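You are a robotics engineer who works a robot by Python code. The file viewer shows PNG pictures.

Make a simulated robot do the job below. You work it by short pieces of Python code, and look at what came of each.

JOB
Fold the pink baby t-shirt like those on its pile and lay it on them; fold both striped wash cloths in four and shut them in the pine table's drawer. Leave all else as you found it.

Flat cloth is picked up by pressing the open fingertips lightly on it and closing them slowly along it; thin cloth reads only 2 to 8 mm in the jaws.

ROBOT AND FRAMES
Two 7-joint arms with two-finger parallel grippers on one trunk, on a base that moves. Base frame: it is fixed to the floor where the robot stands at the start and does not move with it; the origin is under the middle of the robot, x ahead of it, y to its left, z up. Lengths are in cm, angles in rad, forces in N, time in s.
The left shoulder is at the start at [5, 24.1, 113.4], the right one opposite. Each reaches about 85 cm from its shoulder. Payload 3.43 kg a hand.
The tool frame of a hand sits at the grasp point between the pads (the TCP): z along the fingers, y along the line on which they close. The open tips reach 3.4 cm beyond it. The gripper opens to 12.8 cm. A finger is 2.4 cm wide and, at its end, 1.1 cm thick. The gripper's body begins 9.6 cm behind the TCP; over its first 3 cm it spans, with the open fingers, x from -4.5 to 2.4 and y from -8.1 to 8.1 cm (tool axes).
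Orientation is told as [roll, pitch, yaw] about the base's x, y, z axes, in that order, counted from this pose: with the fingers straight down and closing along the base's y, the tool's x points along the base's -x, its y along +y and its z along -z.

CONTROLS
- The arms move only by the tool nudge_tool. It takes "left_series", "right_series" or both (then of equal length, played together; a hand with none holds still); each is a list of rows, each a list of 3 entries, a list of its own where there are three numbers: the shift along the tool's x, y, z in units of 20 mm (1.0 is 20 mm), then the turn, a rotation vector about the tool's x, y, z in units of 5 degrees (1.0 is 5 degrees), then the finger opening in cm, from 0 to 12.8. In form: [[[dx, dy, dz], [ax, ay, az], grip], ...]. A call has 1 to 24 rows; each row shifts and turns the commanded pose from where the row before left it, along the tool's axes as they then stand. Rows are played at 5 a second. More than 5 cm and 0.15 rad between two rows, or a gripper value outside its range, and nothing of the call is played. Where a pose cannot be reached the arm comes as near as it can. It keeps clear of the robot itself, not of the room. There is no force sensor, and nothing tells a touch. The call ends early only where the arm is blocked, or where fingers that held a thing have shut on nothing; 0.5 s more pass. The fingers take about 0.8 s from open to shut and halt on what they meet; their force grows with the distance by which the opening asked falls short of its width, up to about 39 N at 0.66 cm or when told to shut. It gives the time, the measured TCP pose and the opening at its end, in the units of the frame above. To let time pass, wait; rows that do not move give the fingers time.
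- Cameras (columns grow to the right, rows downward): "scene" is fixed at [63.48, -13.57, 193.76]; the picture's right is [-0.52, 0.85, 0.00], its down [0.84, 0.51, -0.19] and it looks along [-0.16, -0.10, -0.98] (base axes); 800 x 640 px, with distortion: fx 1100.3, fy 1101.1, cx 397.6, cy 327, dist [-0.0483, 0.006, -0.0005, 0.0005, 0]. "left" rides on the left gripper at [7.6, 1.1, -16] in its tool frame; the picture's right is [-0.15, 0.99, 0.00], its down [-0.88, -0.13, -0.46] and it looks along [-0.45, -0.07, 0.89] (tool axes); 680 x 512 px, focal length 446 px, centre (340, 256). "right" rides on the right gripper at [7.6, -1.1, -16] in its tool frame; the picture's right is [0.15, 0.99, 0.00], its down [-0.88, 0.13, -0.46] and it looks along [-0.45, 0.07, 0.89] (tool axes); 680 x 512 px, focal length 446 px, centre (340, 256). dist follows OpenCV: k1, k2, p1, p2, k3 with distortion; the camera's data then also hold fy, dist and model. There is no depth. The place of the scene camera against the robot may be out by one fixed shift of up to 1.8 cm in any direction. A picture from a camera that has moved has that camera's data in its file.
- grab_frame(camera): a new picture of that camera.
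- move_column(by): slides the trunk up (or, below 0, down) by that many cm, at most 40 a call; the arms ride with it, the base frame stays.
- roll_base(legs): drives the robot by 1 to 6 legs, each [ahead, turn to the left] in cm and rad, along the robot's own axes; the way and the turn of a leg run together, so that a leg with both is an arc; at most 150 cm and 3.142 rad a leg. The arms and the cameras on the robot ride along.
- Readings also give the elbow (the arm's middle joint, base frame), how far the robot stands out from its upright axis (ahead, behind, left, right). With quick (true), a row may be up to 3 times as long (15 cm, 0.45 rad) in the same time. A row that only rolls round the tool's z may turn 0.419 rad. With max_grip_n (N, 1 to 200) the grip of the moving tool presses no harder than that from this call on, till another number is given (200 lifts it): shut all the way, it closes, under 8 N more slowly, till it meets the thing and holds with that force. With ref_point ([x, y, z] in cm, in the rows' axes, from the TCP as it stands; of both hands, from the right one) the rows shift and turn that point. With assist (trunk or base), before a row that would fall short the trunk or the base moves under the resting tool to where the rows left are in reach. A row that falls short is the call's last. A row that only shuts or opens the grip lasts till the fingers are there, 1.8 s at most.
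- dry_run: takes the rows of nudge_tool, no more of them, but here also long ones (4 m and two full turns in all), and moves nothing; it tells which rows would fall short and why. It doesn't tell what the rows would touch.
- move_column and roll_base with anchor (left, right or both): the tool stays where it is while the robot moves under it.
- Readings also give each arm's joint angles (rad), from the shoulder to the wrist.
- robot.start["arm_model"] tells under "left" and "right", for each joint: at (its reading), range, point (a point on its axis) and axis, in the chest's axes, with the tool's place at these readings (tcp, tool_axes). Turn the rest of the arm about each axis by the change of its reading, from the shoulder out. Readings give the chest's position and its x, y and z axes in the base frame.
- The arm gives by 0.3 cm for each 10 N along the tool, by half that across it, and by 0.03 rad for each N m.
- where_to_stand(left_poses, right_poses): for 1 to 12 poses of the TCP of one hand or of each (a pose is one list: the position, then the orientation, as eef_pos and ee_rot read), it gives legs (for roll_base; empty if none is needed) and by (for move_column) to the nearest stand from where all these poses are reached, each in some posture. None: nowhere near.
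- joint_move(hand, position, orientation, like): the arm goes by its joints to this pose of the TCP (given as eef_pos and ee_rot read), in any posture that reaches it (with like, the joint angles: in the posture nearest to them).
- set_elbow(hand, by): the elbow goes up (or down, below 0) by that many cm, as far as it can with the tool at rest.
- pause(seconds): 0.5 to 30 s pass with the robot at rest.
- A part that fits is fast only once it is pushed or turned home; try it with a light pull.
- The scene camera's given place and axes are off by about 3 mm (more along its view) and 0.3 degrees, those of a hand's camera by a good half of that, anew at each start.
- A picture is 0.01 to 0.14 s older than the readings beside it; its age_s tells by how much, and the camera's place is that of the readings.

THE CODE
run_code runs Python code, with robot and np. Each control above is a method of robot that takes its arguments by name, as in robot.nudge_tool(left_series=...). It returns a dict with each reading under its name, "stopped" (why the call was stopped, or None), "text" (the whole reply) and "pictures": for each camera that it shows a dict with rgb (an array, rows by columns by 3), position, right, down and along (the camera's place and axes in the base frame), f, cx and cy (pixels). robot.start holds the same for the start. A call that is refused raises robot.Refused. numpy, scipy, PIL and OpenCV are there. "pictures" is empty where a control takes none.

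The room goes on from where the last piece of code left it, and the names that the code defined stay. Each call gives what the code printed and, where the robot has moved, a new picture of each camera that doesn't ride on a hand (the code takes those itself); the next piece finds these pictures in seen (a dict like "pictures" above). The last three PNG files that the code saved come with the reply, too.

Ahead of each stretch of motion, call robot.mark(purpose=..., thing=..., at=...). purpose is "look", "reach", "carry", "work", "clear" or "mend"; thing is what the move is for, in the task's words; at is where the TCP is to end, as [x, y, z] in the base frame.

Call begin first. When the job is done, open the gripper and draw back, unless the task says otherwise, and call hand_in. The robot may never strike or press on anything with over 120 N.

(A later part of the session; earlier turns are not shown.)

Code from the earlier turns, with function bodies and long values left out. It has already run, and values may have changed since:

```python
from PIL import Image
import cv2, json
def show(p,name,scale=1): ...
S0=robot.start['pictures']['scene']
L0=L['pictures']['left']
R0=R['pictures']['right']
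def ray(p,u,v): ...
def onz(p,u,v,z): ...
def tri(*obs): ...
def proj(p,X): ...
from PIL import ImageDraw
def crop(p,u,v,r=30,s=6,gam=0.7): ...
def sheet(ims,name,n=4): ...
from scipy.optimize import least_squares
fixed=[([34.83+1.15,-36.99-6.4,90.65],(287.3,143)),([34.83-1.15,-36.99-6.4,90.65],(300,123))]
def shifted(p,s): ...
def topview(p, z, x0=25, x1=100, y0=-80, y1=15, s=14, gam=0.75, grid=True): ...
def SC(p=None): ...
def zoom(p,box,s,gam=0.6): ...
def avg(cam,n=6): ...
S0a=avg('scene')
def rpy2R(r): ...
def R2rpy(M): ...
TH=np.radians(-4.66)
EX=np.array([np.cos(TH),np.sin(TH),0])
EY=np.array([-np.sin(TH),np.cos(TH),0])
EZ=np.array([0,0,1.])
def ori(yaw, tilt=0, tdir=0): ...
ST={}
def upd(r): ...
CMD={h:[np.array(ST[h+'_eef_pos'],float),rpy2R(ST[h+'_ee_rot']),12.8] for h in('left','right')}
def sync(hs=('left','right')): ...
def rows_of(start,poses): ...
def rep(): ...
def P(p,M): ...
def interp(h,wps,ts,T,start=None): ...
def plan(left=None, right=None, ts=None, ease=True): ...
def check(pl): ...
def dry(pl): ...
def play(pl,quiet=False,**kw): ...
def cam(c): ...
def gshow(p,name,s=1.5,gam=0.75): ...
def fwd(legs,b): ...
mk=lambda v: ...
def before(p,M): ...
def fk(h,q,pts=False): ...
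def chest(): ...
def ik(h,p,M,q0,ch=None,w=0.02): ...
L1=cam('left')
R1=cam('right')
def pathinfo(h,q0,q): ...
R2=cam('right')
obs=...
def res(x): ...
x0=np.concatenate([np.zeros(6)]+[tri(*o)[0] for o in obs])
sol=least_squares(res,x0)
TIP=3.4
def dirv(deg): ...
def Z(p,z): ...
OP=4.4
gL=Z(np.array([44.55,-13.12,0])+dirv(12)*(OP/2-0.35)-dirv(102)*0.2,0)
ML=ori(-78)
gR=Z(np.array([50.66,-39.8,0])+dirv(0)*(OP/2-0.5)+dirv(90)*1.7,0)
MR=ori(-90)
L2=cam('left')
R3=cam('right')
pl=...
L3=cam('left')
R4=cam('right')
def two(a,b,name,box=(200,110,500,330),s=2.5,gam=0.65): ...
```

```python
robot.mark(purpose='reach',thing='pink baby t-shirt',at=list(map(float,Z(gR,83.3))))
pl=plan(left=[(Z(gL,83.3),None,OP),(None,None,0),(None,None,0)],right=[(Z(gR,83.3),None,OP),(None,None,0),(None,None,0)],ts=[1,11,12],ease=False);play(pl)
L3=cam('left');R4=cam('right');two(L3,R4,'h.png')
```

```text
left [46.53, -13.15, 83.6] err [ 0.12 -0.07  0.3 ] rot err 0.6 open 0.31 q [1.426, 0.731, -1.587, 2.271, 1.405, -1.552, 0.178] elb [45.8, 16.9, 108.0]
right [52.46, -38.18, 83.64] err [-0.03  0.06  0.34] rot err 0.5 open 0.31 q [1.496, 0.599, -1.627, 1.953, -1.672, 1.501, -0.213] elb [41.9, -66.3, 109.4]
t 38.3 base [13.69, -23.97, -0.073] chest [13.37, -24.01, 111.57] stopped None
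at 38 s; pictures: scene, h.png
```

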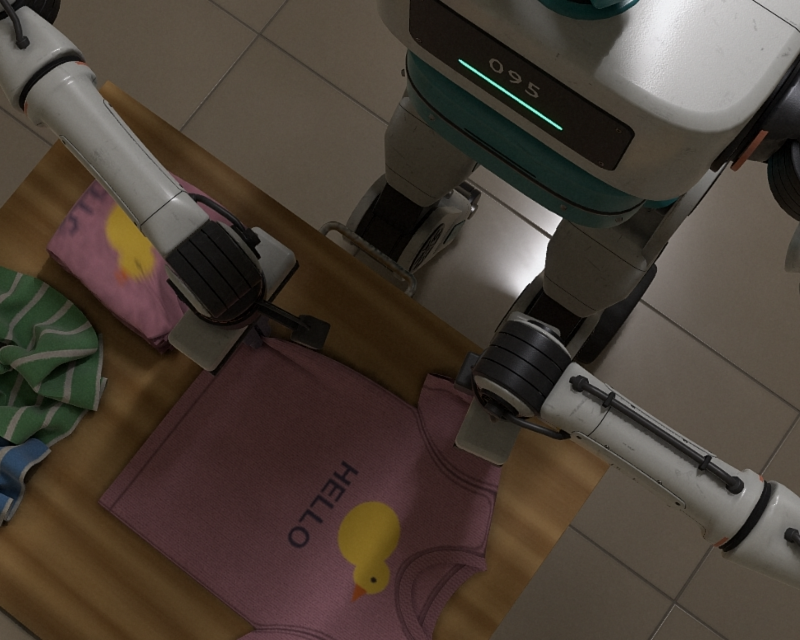

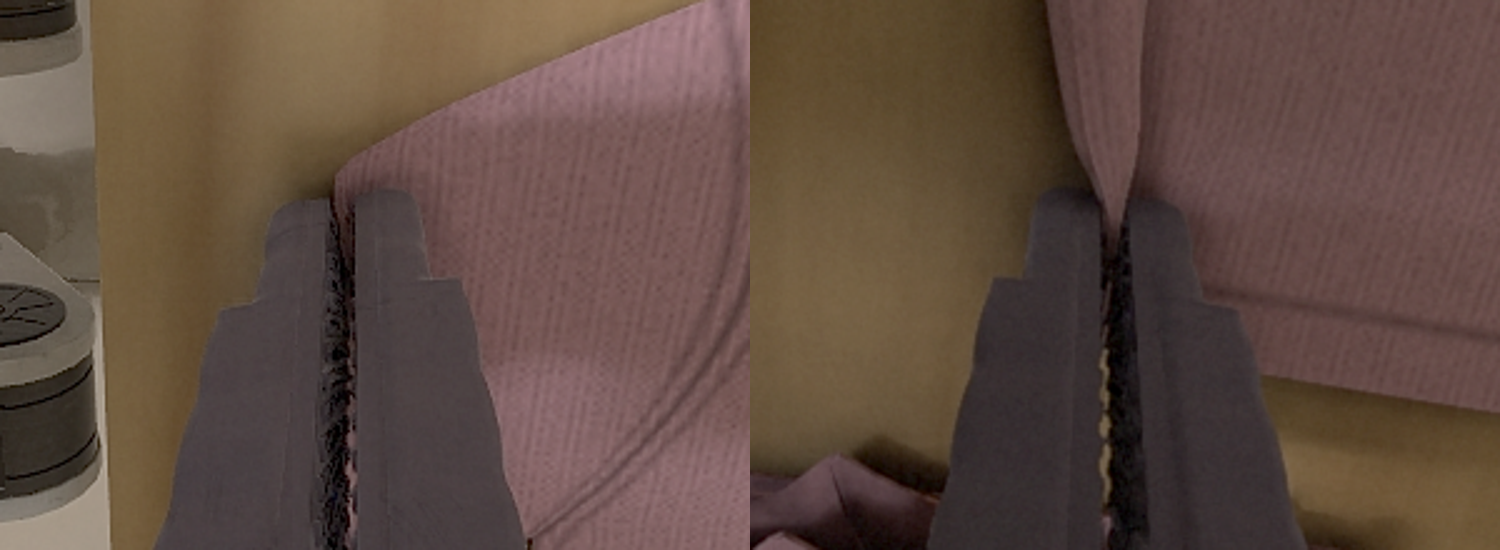

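```python
def W(a,b,z): return a*EX+b*EY+z*EZ
def AB(p): p=np.asarray(p,float);return np.array([p@EX,p@EY,p[2]]).round(2)
aL,bL,_=AB(CMD['left'][0]);aR,bR,_=AB(CMD['right'][0]);print(aL,bL,aR,bR)
DT=8.15
def pair(a,z,ang,db=0):
    # right hand at (a,z); the left one is DT farther along the cloth, which rises at ang (deg) toward the robot
    return W(a-DT*np.cos(np.radians(ang)),bL+db,z+DT*np.sin(np.radians(ang))),W(a,bR+db,z)
ks=[pair(aR+0.5,88,25,.2),pair(aR-1,98,60,.5),pair(aR-4,109,80,.8),pair(48,117.5,90,1)]
pl=plan(left=[(ks[0][0],ML,None),(ks[1][0],ori(-82),None),(ks[2][0],ori(-88,12),None),(ks[3][0],ori(-90,22),None)],
        right=[(ks[0][1],None,None),(ks[1][1],None,None),(ks[2][1],ori(-90,8),None),(ks[3][1],ori(-90,15),None)],ts=[5,11,18,24])
dry(pl)
```

```text
47.32 -9.27 55.43 -33.85
left 24 max step 2.8 cm 0.040 rad
right 24 max step 2.2 cm 0.024 rad
every row is in reach
at 38 s; pictures: scene
```

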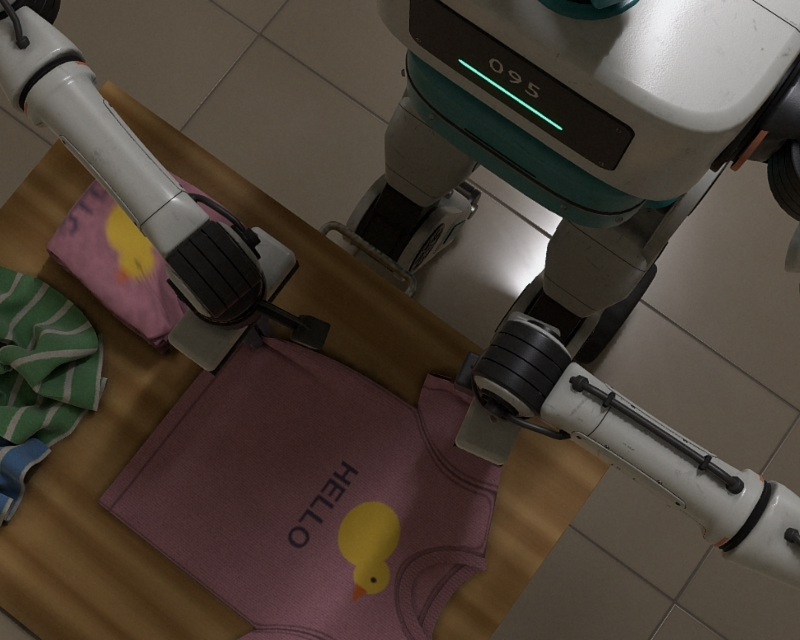

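```python
ks=[pair(aR+0.5,88,25,.2),pair(aR-1,98,60,.5),pair(aR-5,109,80,.8),pair(46,117.5,90,1)]
pl=plan(left=[(ks[0][0],ML,None),(ks[1][0],ori(-82),None),(ks[2][0],ori(-88,12),None),(ks[3][0],ori(-90,20),None)],
        right=[(ks[0][1],None,None),(ks[1][1],None,None),(ks[2][1],ori(-90,8),None),(ks[3][1],ori(-90,15),None)],ts=[5,11,18,24])
robot.mark(purpose='work',thing='pink baby t-shirt (turn it face down)',at=list(map(float,ks[3][1])))
play(pl)
L4=cam('left');R5=cam('right');gshow(L4,'l.png');gshow(R5,'r.png')
```

```text
left [45.15, -11.99, 125.68] err [-0.03 -0.01  0.03] rot err 0.2 open 0.31 q [2.541, 0.635, -1.396, 1.81, 2.227, -1.937, -0.227] elb [36.01, 15.3, 134.1]
right [43.02, -36.53, 117.56] err [-0.16 -0.05  0.06] rot err 0.1 open 0.31 q [2.361, 0.565, -1.374, 1.983, -0.953, 1.801, -0.028] elb [34.2, -64.8, 132.0]
t 43.6 base [13.69, -23.97, -0.073] chest [13.42, -24.02, 112.37] stopped None
at 44 s; pictures: scene, l.png, r.png
```

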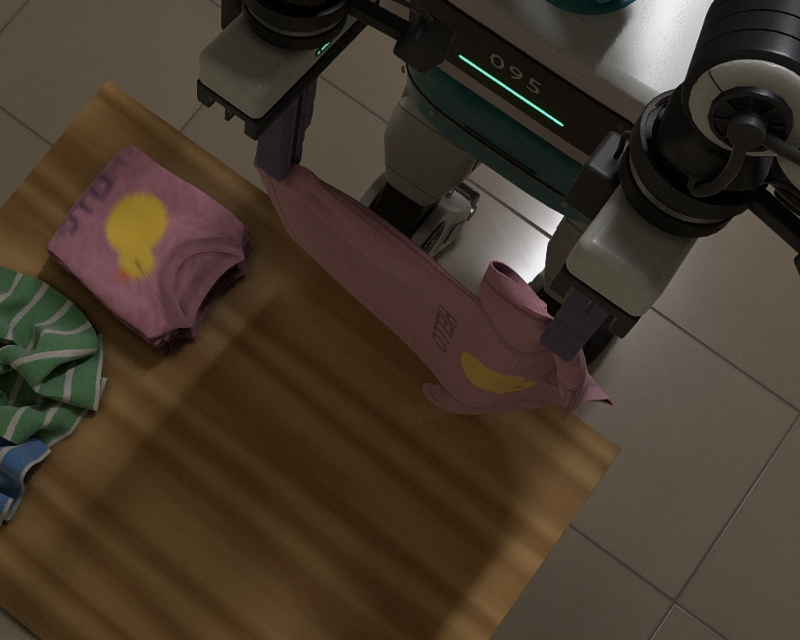

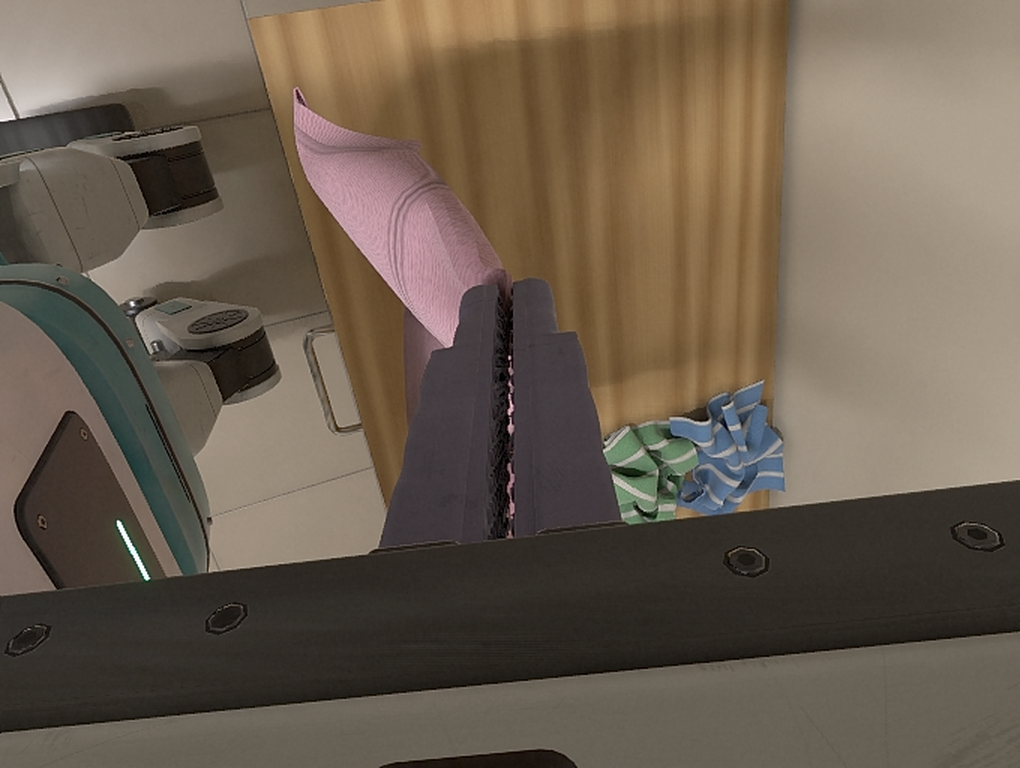

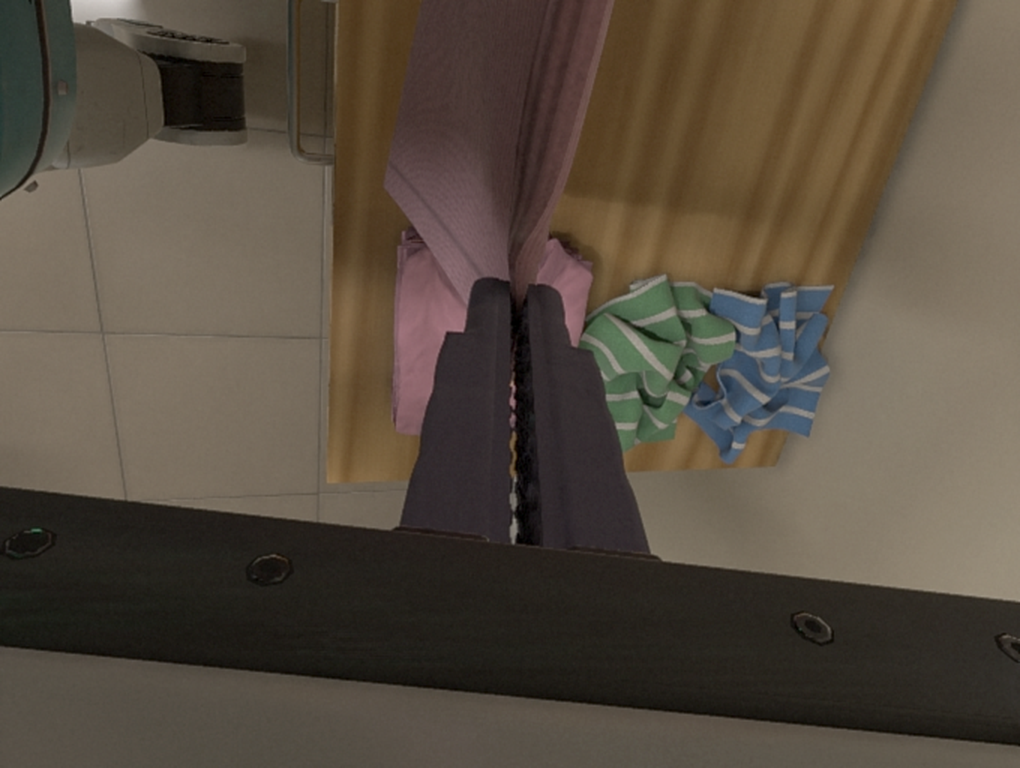

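```python
S1=SC(avg('scene'));zoom(S1,(240,140,640,460),3,0.5).save('a.png')
for uv in[(425,386),(440,408),(470,414),(293,240),(611,403),(567,414)]:
    print(uv,[AB(onz(S1,*uv,z)) for z in(80,85,90,100,110)])
print(AB(tri((S1,611,403),(L4,297/1.5,88/1.5))[0]),tri((S1,611,403),(L4,297/1.5,88/1.5))[1])
print(AB(tri((S1,567,414),(L4,421/1.5,143/1.5))[0]),tri((S1,567,414),(L4,421/1.5,143/1.5))[1])
```

```text
(425, 386) [array([ 49.31, -16.19,  80.  ]), array([ 49.94, -15.89,  85.  ]), array([ 50.57, -15.58,  90.  ]), array([ 51.83, -14.97, 100.  ]), array([ 53.09, -14.36, 110.  ])]
(440, 408) [array([ 50.24, -13.62,  80.  ]), array([ 50.83, -13.43,  85.  ]), array([ 51.41, -13.24,  90.  ]), array([ 52.59, -12.85, 100.  ]), array([ 53.77, -12.47, 110.  ])]
(470, 414) [array([ 48.92, -10.78,  80.  ]), array([ 49.57, -10.72,  85.  ]), array([ 50.22, -10.65,  90.  ]), array([ 51.51, -10.52, 100.  ]), array([ 52.8 , -10.39, 110.  ])]
(293, 240) [array([ 45.  , -36.53,  80.  ]), array([ 45.82, -35.32,  85.  ]), array([ 46.64, -34.1 ,  90.  ]), array([ 48.29, -31.68, 100.  ]), array([ 49.93, -29.25, 110.  ])]
(611, 403) [array([39.45,  0.24, 80.  ]), array([40.52, -0.19, 85.  ]), array([41.59, -0.62, 90.  ]), array([ 43.73,  -1.47, 100.  ]), array([ 45.87,  -2.32, 110.  ])]
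(567, 414) [array([43.05, -2.77, 80.  ]), array([43.96, -3.06, 85.  ]), array([44.87, -3.35, 90.  ]), array([ 46.69,  -3.94, 100.  ]), array([ 48.5 ,  -4.52, 110.  ])]
[ 43.88  -1.35 100.47] [0.17, 0.17]
[ 48.28  -4.33 108.51] [0.12, 0.12]
at 45 s; pictures: a.png
```

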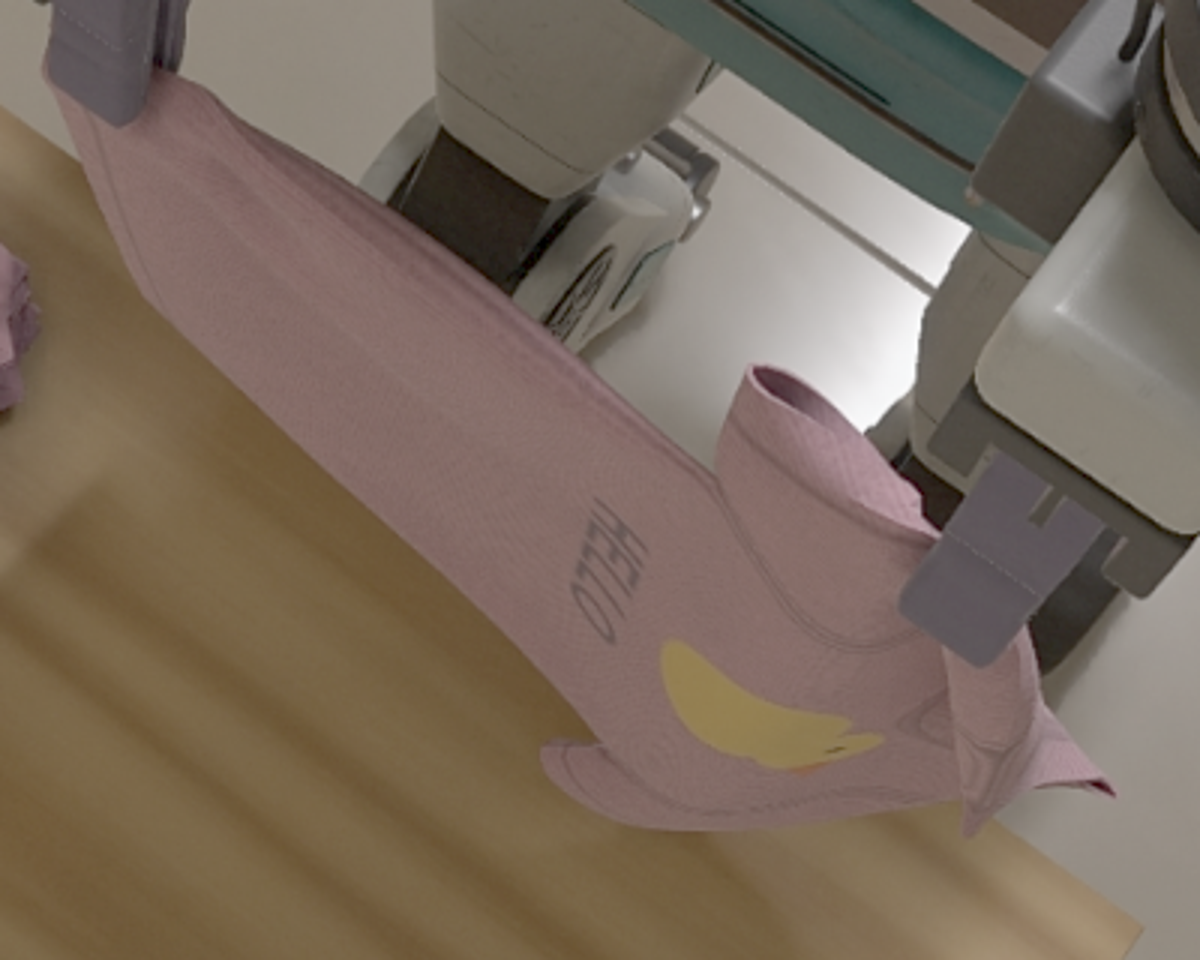

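```python
ZT=79.55
def T2(a,b,h,M): return (W(a,b,ZT+h)-TIP*M[:,2],M)   # pose from the fingertips' place
def tipof(h): return AB(np.array(ST[h+'_eef_pos'])+TIP*rpy2R(ST[h+'_ee_rot'])[:,2])-[0,0,ZT]
print(tipof('left'),tipof('right'))
bl,br=bL+1,bR+1
ks=[(48.5,32.3),(54.5,28),(63,19)]
pl=plan(left=[(*T2(a,bl,h+DT,ori(-90,t)),None) for (a,h),t in zip(ks,(18,12,8))],right=[(*T2(a,br,h,ori(-90,t)),None) for (a,h),t in zip(ks,(14,10,8))],ts=[3,7,14])
robot.mark(purpose='work',thing='pink baby t-shirt (lay it face down)',at=list(map(float,pl['right'][-1][0])))
check(pl);play(pl)
L4=cam('left');R5=cam('right');gshow(L4,'l.png');gshow(R5,'r.png')
```

```text
[47.13 -8.27 42.93] [ 46.73 -32.91  34.73]
left 14 max step 2.5 cm 0.031 rad
right 14 max step 2.5 cm 0.021 rad
left [61.61, -13.33, 110.13] err [-0.04 -0.01  0.06] rot err 0.5 open 0.31 q [2.149, 0.572, -1.702, 1.625, 1.936, -1.658, -0.529] elb [44.2, 12.9, 127.8]
right [59.56, -37.78, 101.98] err [-0.09  0.04  0.06] rot err 0.4 open 0.31 q [1.943, 0.511, -1.655, 1.717, -1.368, 1.566, -0.367] elb [41.6, -63.8, 123.1]
t 47.8 base [13.69, -23.97, -0.073] chest [13.4, -24.01, 113.15] stopped None
at 48 s; pictures: scene, l.png, r.png
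```

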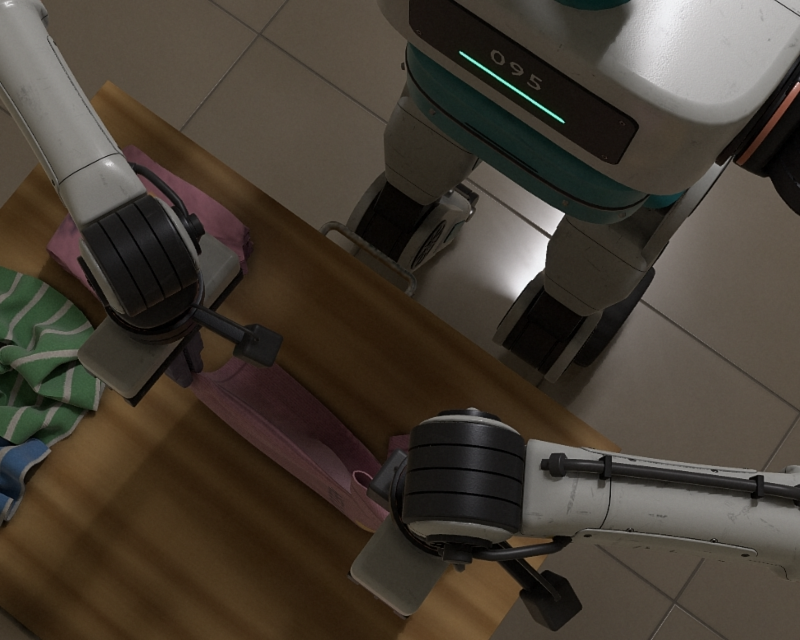

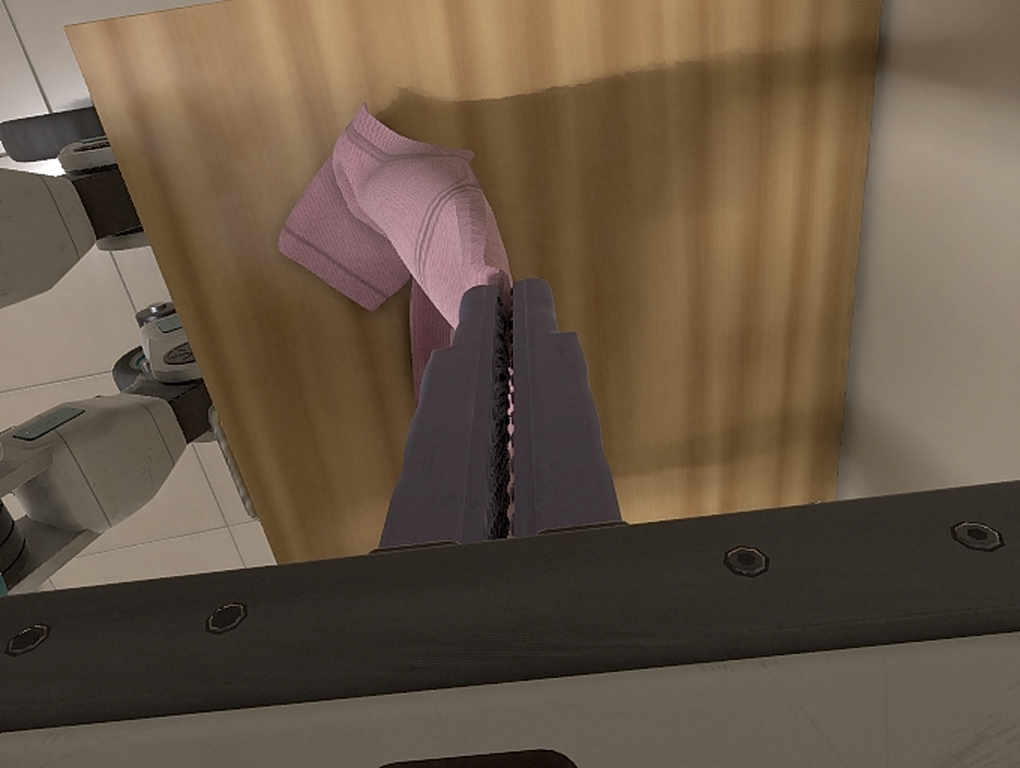

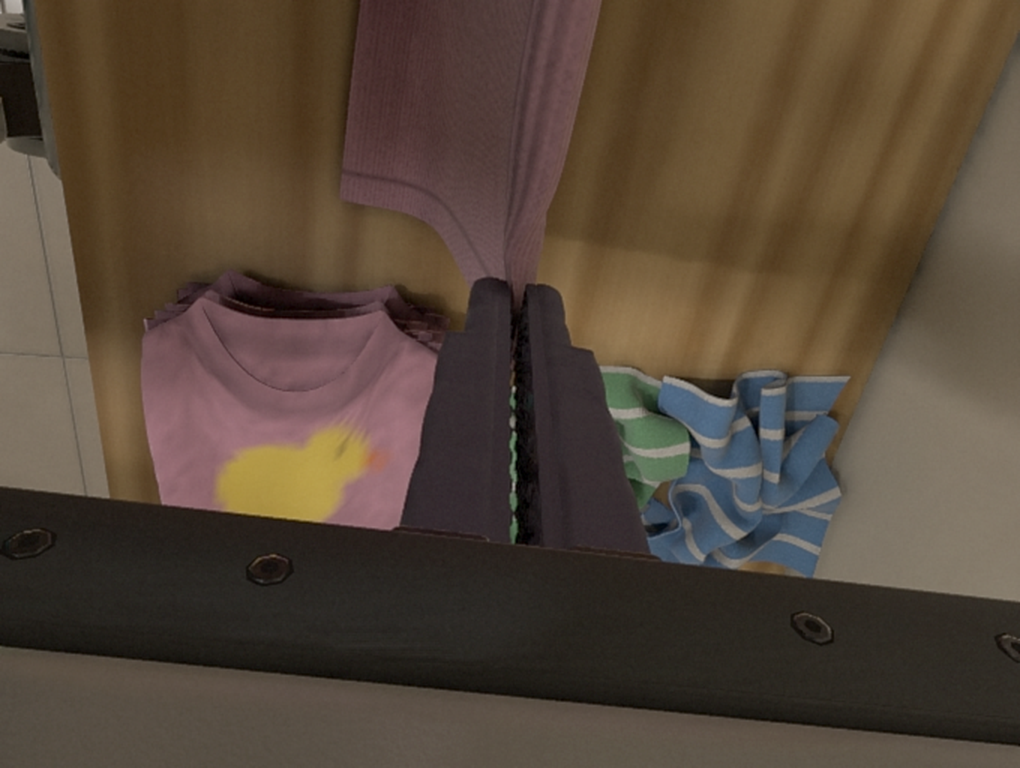

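```python
def at(p,u,v,z=80.2,s=1.5): return AB(onz(p,u/s,v/s,z))
print('tip',at(L4,277,245),'corner',at(L4,372,311),'armpit',at(L4,412,278),'seam',at(L4,415,400),'hem',at(R5,340,199),'seam',at(R5,358,2))
print('orig tip',AB([44.5,-13.1,80]),'corner',AB([48.45,-20.7,80]),'hem',AB([50.6,-39.8,80]),AB([77.2,-41.75,80]))
Sa=SC(S0a)
for nm,uv in dict(armpit=(411,425),shoulder=(490,510),neck=(479,572),collar=(480,585),backneck=(440,622)).items(): print(nm,AB(onz(Sa,*uv,80.2)))
for nm,uv in dict(c1=(131,145),c2=(47,249),c3=(148,338),c4=(243,226),t1=(244,259),t2=(192,327)).items(): print('pile',nm,AB(onz(Sa,*uv,85.0)))
```

```text
tip [ 50.78 -10.34  80.2 ] corner [ 55.78 -16.07  80.2 ] armpit [ 59.04 -14.25  80.2 ] seam [ 57.25 -23.66  80.2 ] hem [ 56.45 -33.92  80.2 ] seam [ 56.98 -24.49  80.2 ]
orig tip [45.42 -9.44 80.  ] corner [ 49.97 -16.7   80.  ] hem [ 53.67 -35.56  80.  ] [ 80.34 -35.34  80.  ]
armpit [ 53.42 -14.98  80.2 ]
shoulder [55.64 -3.52 80.2 ]
neck [61.26 -0.86 80.2 ]
collar [ 6.224e+01 -5.000e-02  8.020e+01]
backneck [67.49 -1.15 80.2 ]
pile c1 [ 47.65 -54.92  85.  ]
pile c2 [ 61.28 -54.86  85.  ]
pile c3 [ 62.33 -40.85  85.  ]
pile c4 [ 47.65 -40.29  85.  ]
pile t1 [ 50.3 -38.1  85. ]
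pile t2 [ 58.86 -38.01  85.  ]
at 48 s; pictures: none, as the robot has not moved
```

```python
pl=plan(left=[(*T2(77.6,bl-0.4,14.6,ori(-90,12)),None)],right=[(*T2(76.6,br-0.4,6.5,ori(-90,25)),None)],ts=[11])
robot.mark(purpose='work',thing='pink baby t-shirt (lay it face down)',at=list(map(float,pl['right'][-1][0])))
dry(pl);play(pl)
L4=cam('left');R5=cam('right');gshow(L4,'l.png');gshow(R5,'r.png')
```

```text
left 11 max step 2.1 cm 0.008 rad
right 11 max step 2.0 cm 0.032 rad
every row is in reach
left [75.92, -14.98, 97.48] err [-0.01 -0.09  0.  ] rot err 0.2 open 0.31 q [1.848, 0.358, -1.82, 1.159, 1.721, -1.391, -0.798] elb [49.6, 6.5, 120.9]
right [72.15, -39.21, 89.28] err [-0.06  0.04  0.15] rot err 0.1 open 0.31 q [1.695, 0.436, -1.826, 1.529, -1.859, 1.185, -0.38] elb [44.4, -62.0, 116.3]
t 50.5 base [13.69, -23.97, -0.073] chest [13.42, -24.01, 113.19] stopped None
at 51 s; pictures: scene, l.png, r.png
```

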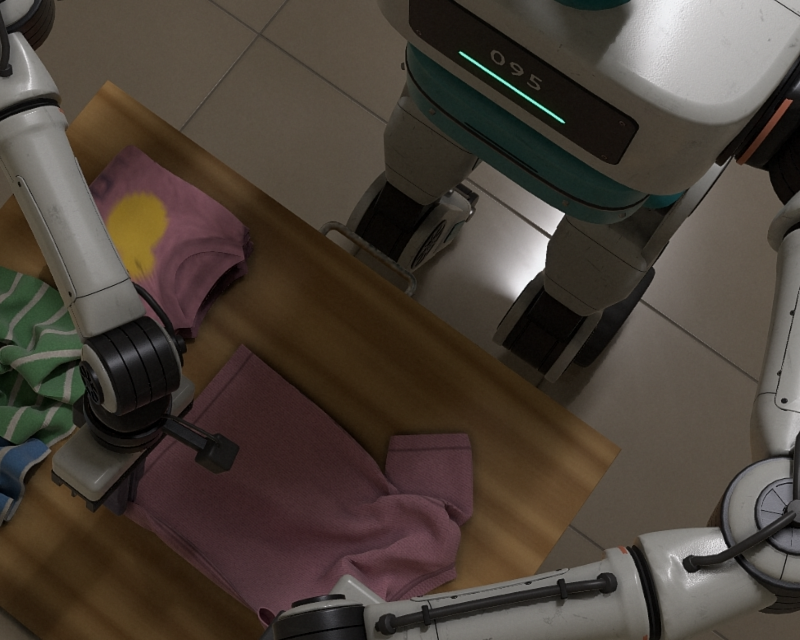

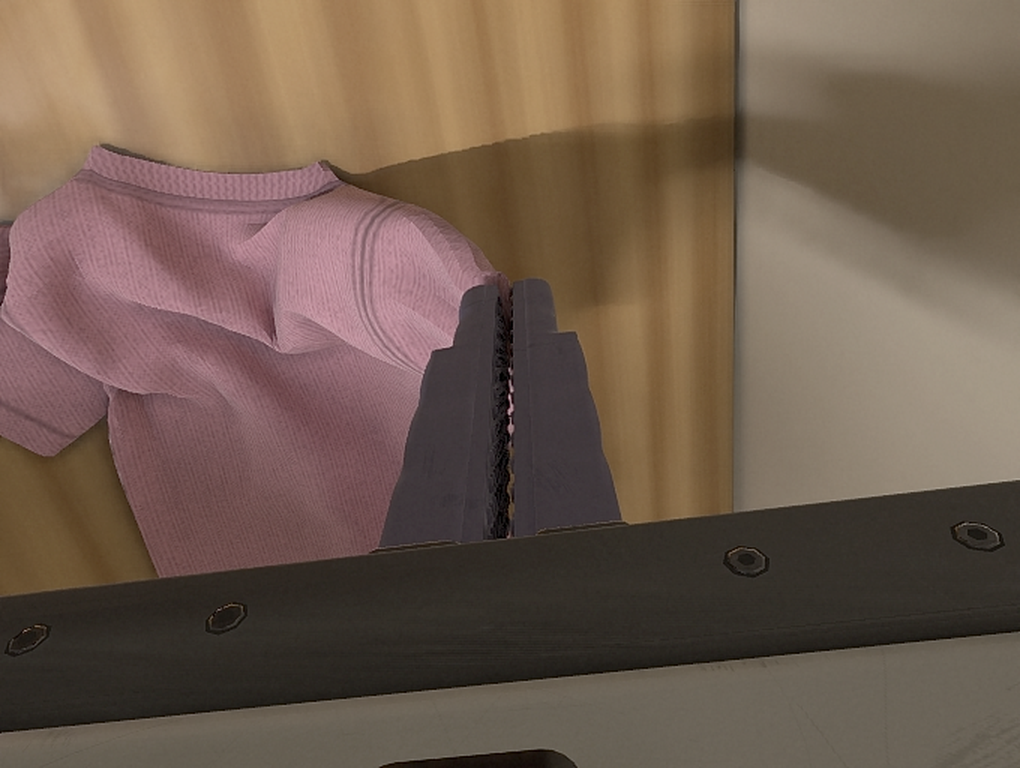

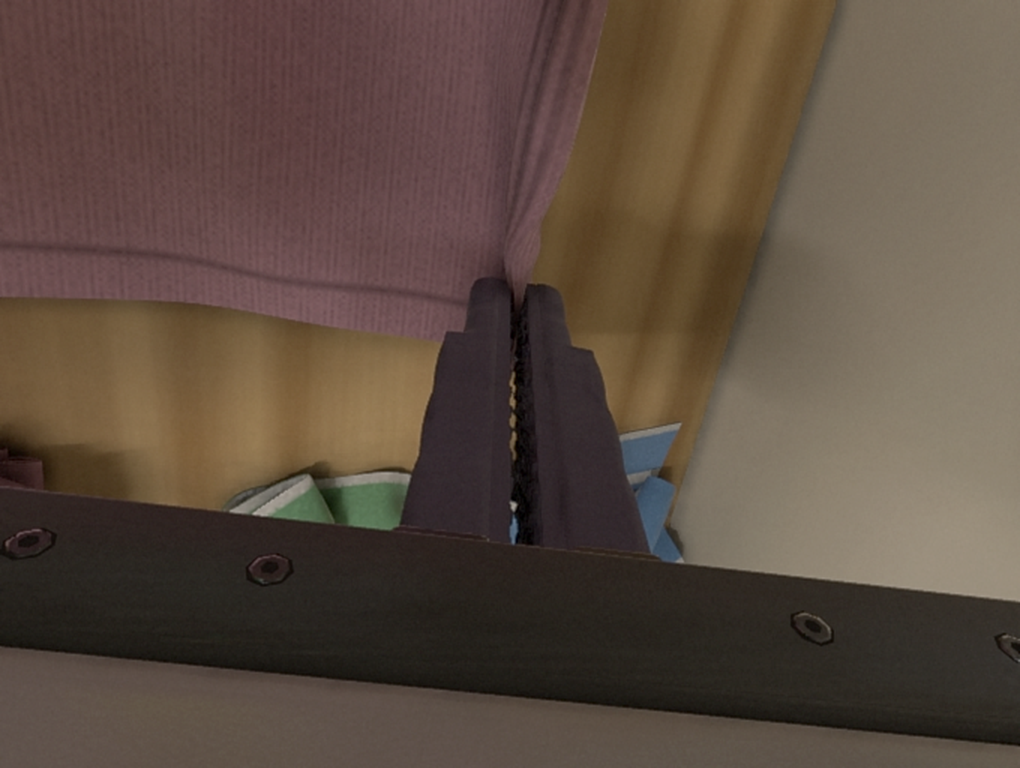

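```python
def tv(p,h=0.6,a0=38,a1=95,b0=-68,b1=8,s=16,gam=0.55,grid=True,step=5):
    A,Bb=np.meshgrid(np.arange(a1,a0,-1/s),np.arange(b1,b0,-1/s),indexing='ij')
    X=A[...,None]*EX+Bb[...,None]*EY+(ZT+h)*EZ
    uv=proj(p,X).astype(np.float32);behind=((X-np.array(p['position']))@np.array(p['along']))<=0;uv[behind]=-10
    im=cv2.remap(p['rgb'],uv[...,0],uv[...,1],cv2.INTER_CUBIC)
    im=Image.fromarray((255*(im/255.)**gam).astype(np.uint8));d=ImageDraw.Draw(im,'RGBA')
    if grid:
        for x in range(int(np.ceil(a0/step)*step),int(a1)+1,step):
            d.line([(0,(a1-x)*s),(im.width,(a1-x)*s)],fill=(0,255,255,60));d.text((2,(a1-x)*s),str(x),fill='yellow')
        for y in range(int(np.ceil(b0/step)*step),int(b1)+1,step):
            d.line([((b1-y)*s,0),((b1-y)*s,im.height)],fill=(0,255,255,60));d.text(((b1-y)*s+2,2),str(y),fill='yellow')
    return im
S1=SC(avg('scene'));tv(S1,a0=45,a1=88,b0=-42,b1=6,s=24,gam=.5).save('a.png');tv(L4,a0=45,a1=88,b0=-42,b1=6,s=24,gam=.8).save('b.png')
```

```text
at 51 s; pictures: a.png, b.png
```

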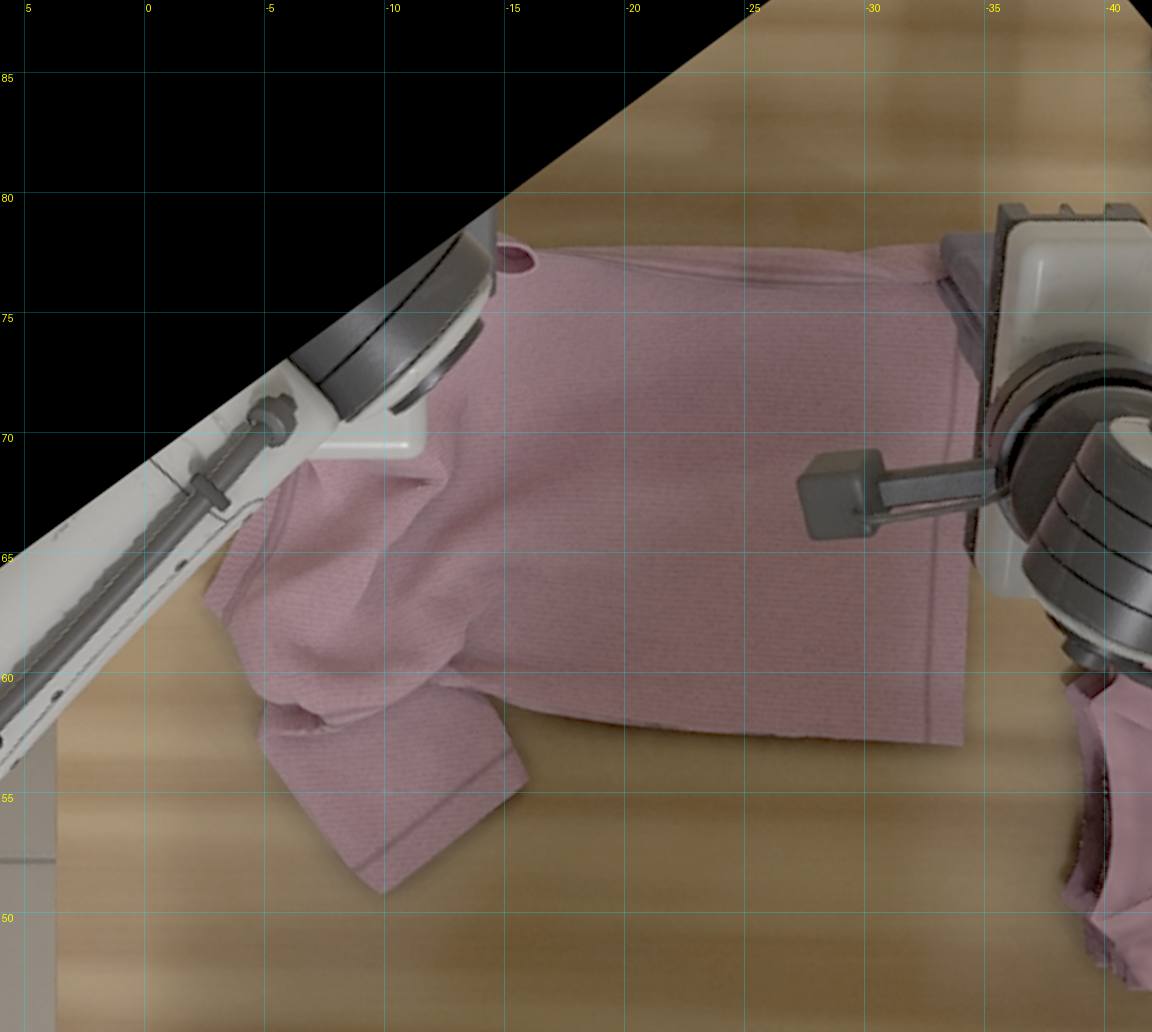

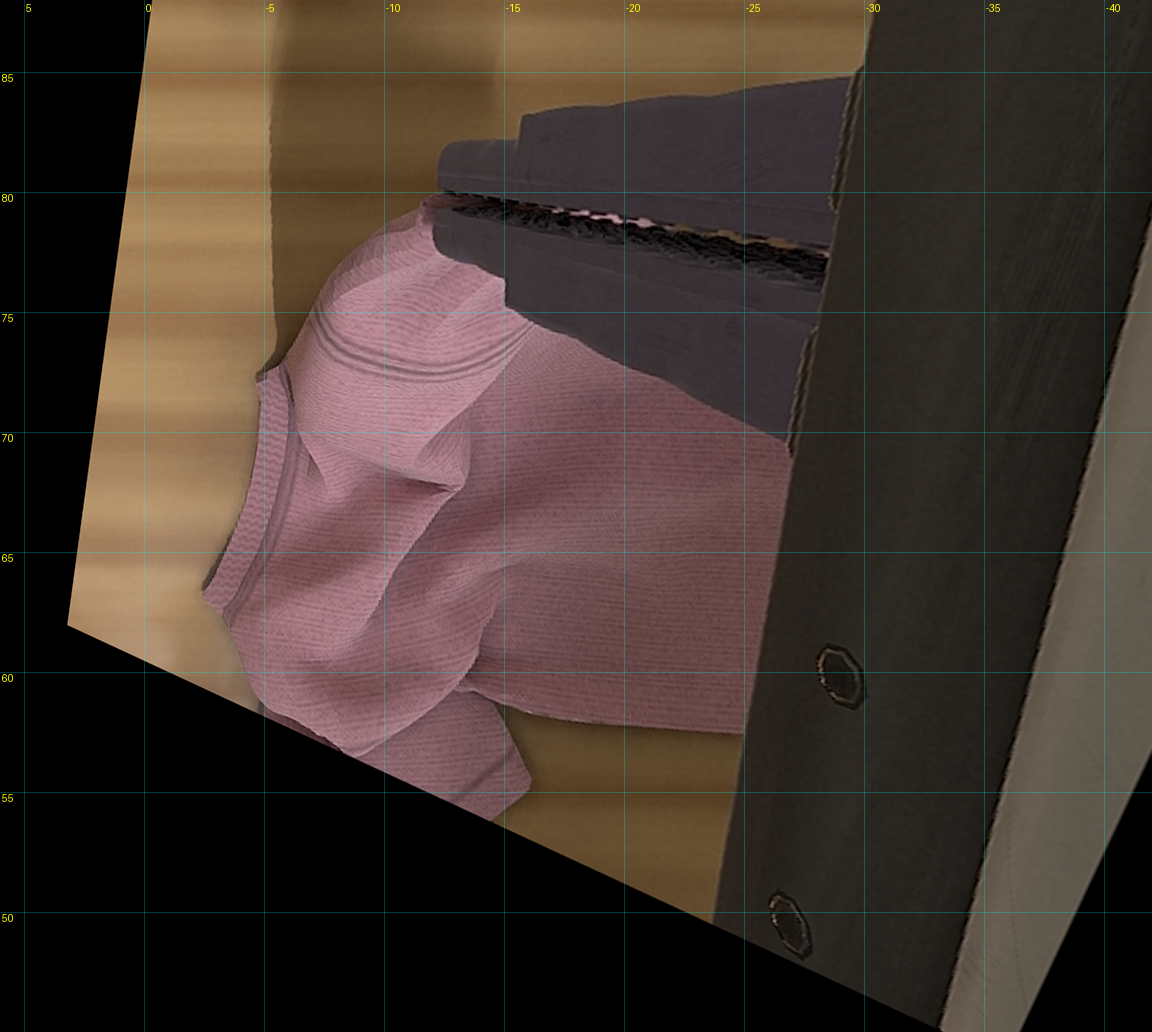

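```python
pl=plan(left=[(*T2(77.5,-8.2,12,ori(-90,18)),None),(*T2(73.5,-7.8,8.5,ori(-90,25)),None),(*T2(68,-7.6,4.0,ori(-90,25)),None)],
        right=[(*T2(77.8,-33.1,4.3,ori(-90,36)),None),(*T2(77.2,-33.1,2.8,ori(-90,42)),None),(*T2(75.3,-33.1,2.0,ori(-90,38)),None)],ts=[4,9,14])
robot.mark(purpose='work',thing='pink baby t-shirt (fold the far side in)',at=list(map(float,pl['left'][-1][0])))
dry(pl);play(pl)
L4=cam('left');R5=cam('right');gshow(L4,'l.png');gshow(R5,'r.png')
```

```text
left 14 max step 1.6 cm 0.029 rad
right 14 max step 0.6 cm 0.050 rad
every row is in reach
left [65.73, -13.05, 86.63] err [ 0.   -0.07 -0.  ] rot err 0.5 open 0.31 q [1.803, 0.637, -2.019, 1.934, 1.189, -1.112, -0.157] elb [47.0, 14.6, 118.3]
right [70.29, -38.91, 84.34] err [0.01 0.03 0.11] rot err 0.4 open 0.31 q [1.611, 0.482, -1.951, 1.765, -2.33, 1.11, 0.016] elb [43.8, -63.3, 113.6]
t 54.3 base [13.69, -23.97, -0.073] chest [13.42, -24.02, 113.16] stopped None
at 54 s; pictures: scene, l.png, r.png
```

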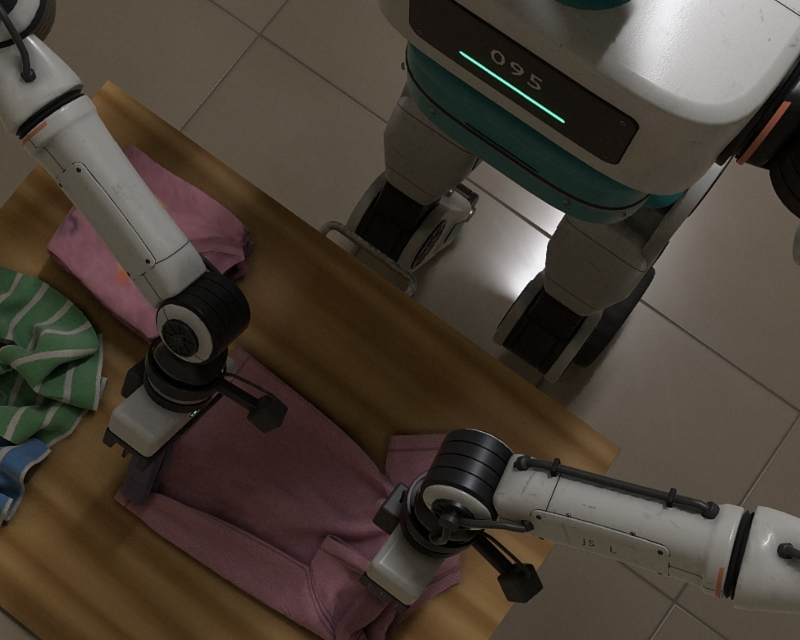

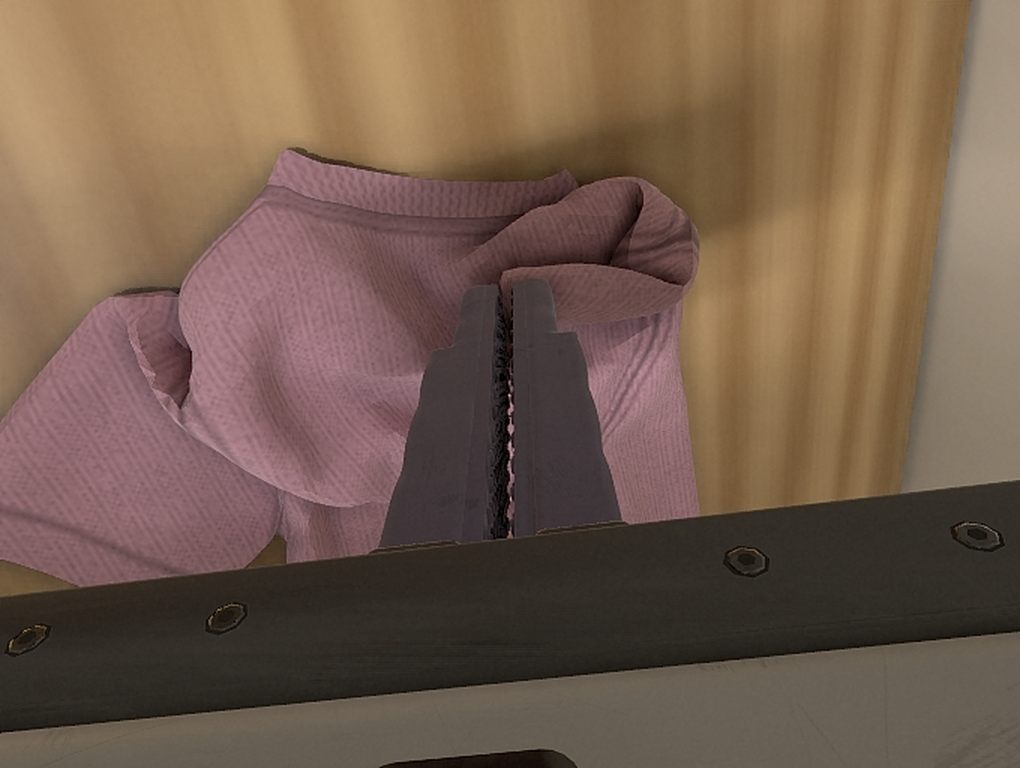

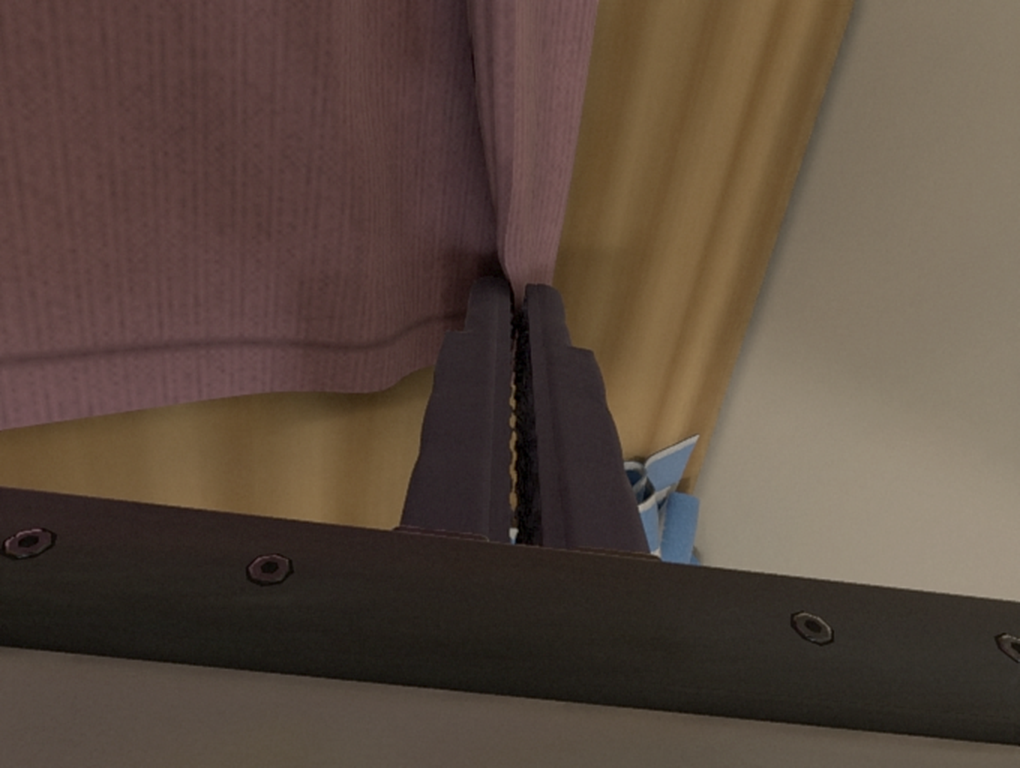

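```python
def tvs(name='a.png',**k):
    p=SC(avg('scene',4));d=dict(a0=45,a1=88,b0=-42,b1=6,s=24,gam=.5);d.update(k);tv(p,**d).save(name);return p
S1=tvs();tv(L4,h=1,a0=45,a1=88,b0=-42,b1=6,s=24,gam=.8).save('b.png')
```

```text
at 54 s; pictures: a.png, b.png
```

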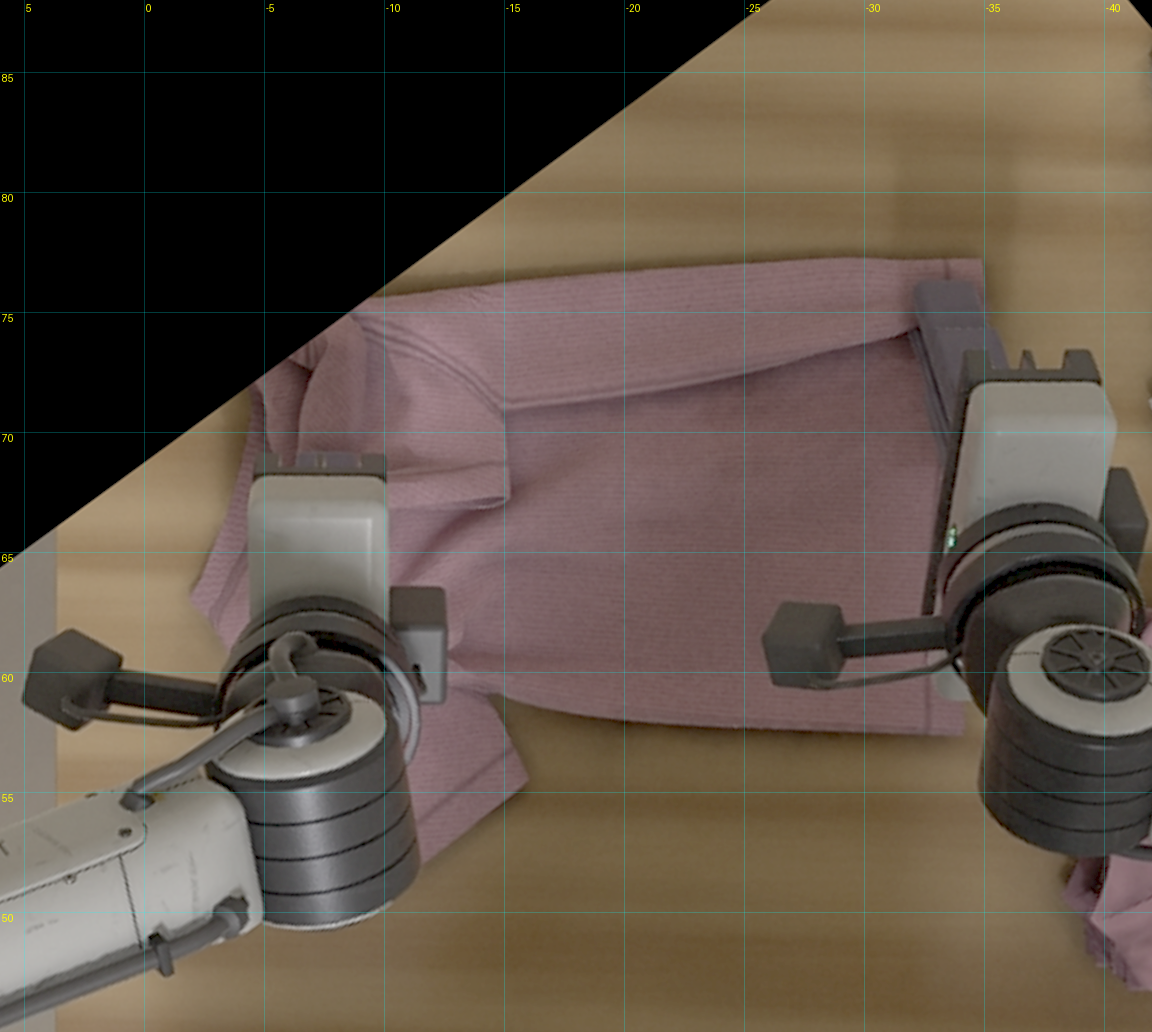

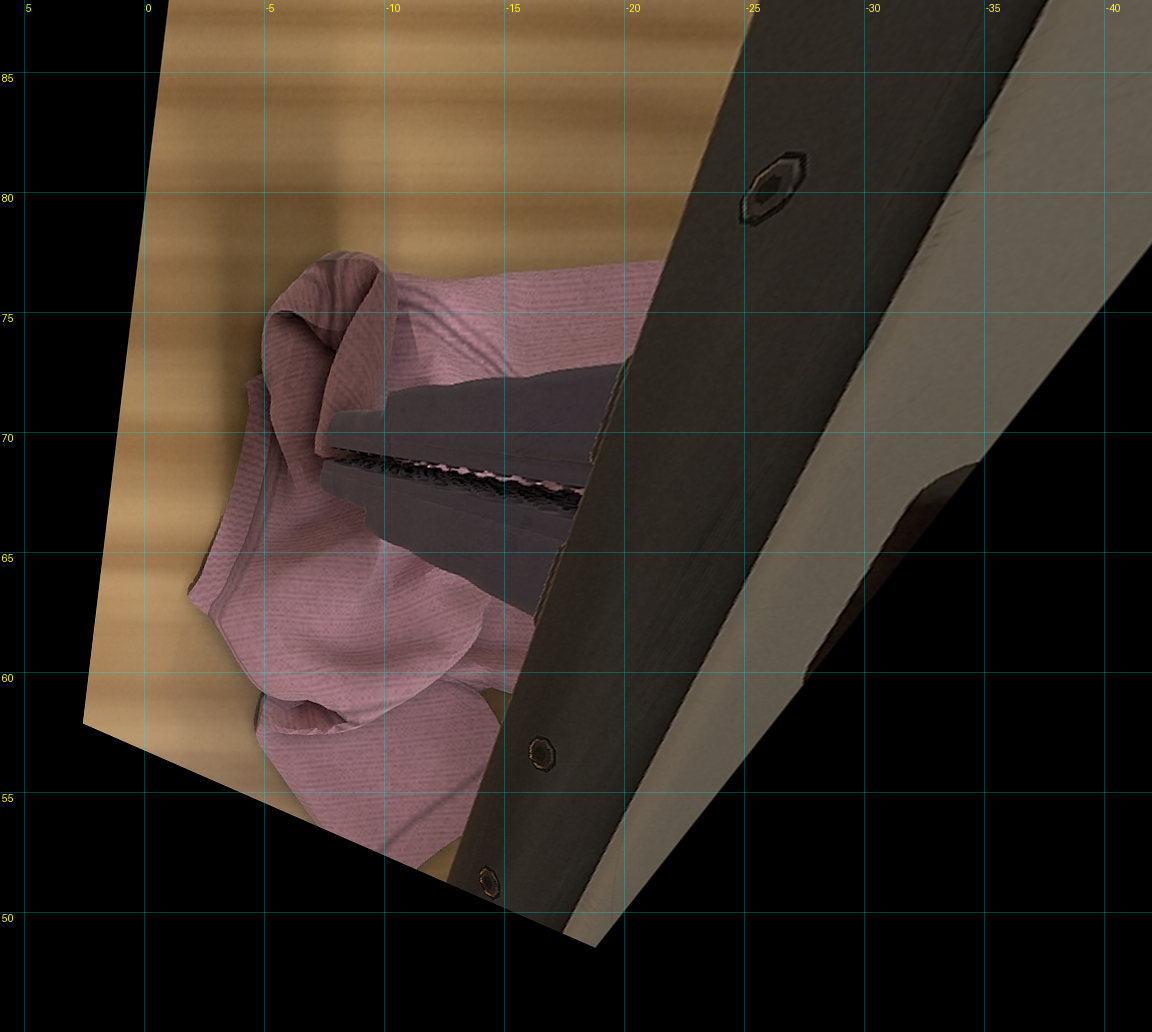

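```python
robot.mark(purpose='clear',thing='pink baby t-shirt (far sleeve)',at=list(map(float,T2(65,-7.6,3.2,ori(-90,8))[0])))
pl=plan(left=[(*T2(66.8,-7.6,3.0,ori(-90,12)),0),(*T2(64.8,-7.6,3.2,ori(-90,6)),4.5),(*T2(64.8,-7.2,7,ori(-92,3)),5.5),(*T2(67.4,-3.8,7,ori(-103,0)),7.0)],ts=[3,8,11,15],ease=False)
check(pl);play(pl)
L5=cam('left');gshow(L5,'l.png');tv(L5,h=0.7,a0=50,a1=85,b0=-22,b1=6,s=28,gam=.8).save('b.png')
```

```text
left 15 max step 1.8 cm 0.076 rad
left [66.87, -9.3, 89.94] err [ 0.   -0.04 -0.01] rot err 0.2 open 7.02 q [1.785, 0.595, -1.881, 1.496, 1.765, -1.396, -0.946] elb [47.7, 13.4, 118.3]
right [70.26, -38.89, 84.35] err [-0.02  0.05  0.12] rot err 0.4 open 0.31 q [1.609, 0.482, -1.951, 1.765, -2.332, 1.11, 0.017] elb [43.8, -63.3, 113.6]
t 57.8 base [13.69, -23.97, -0.073] chest [13.42, -24.02, 113.24] stopped None
at 58 s; pictures: scene, l.png, b.png
```

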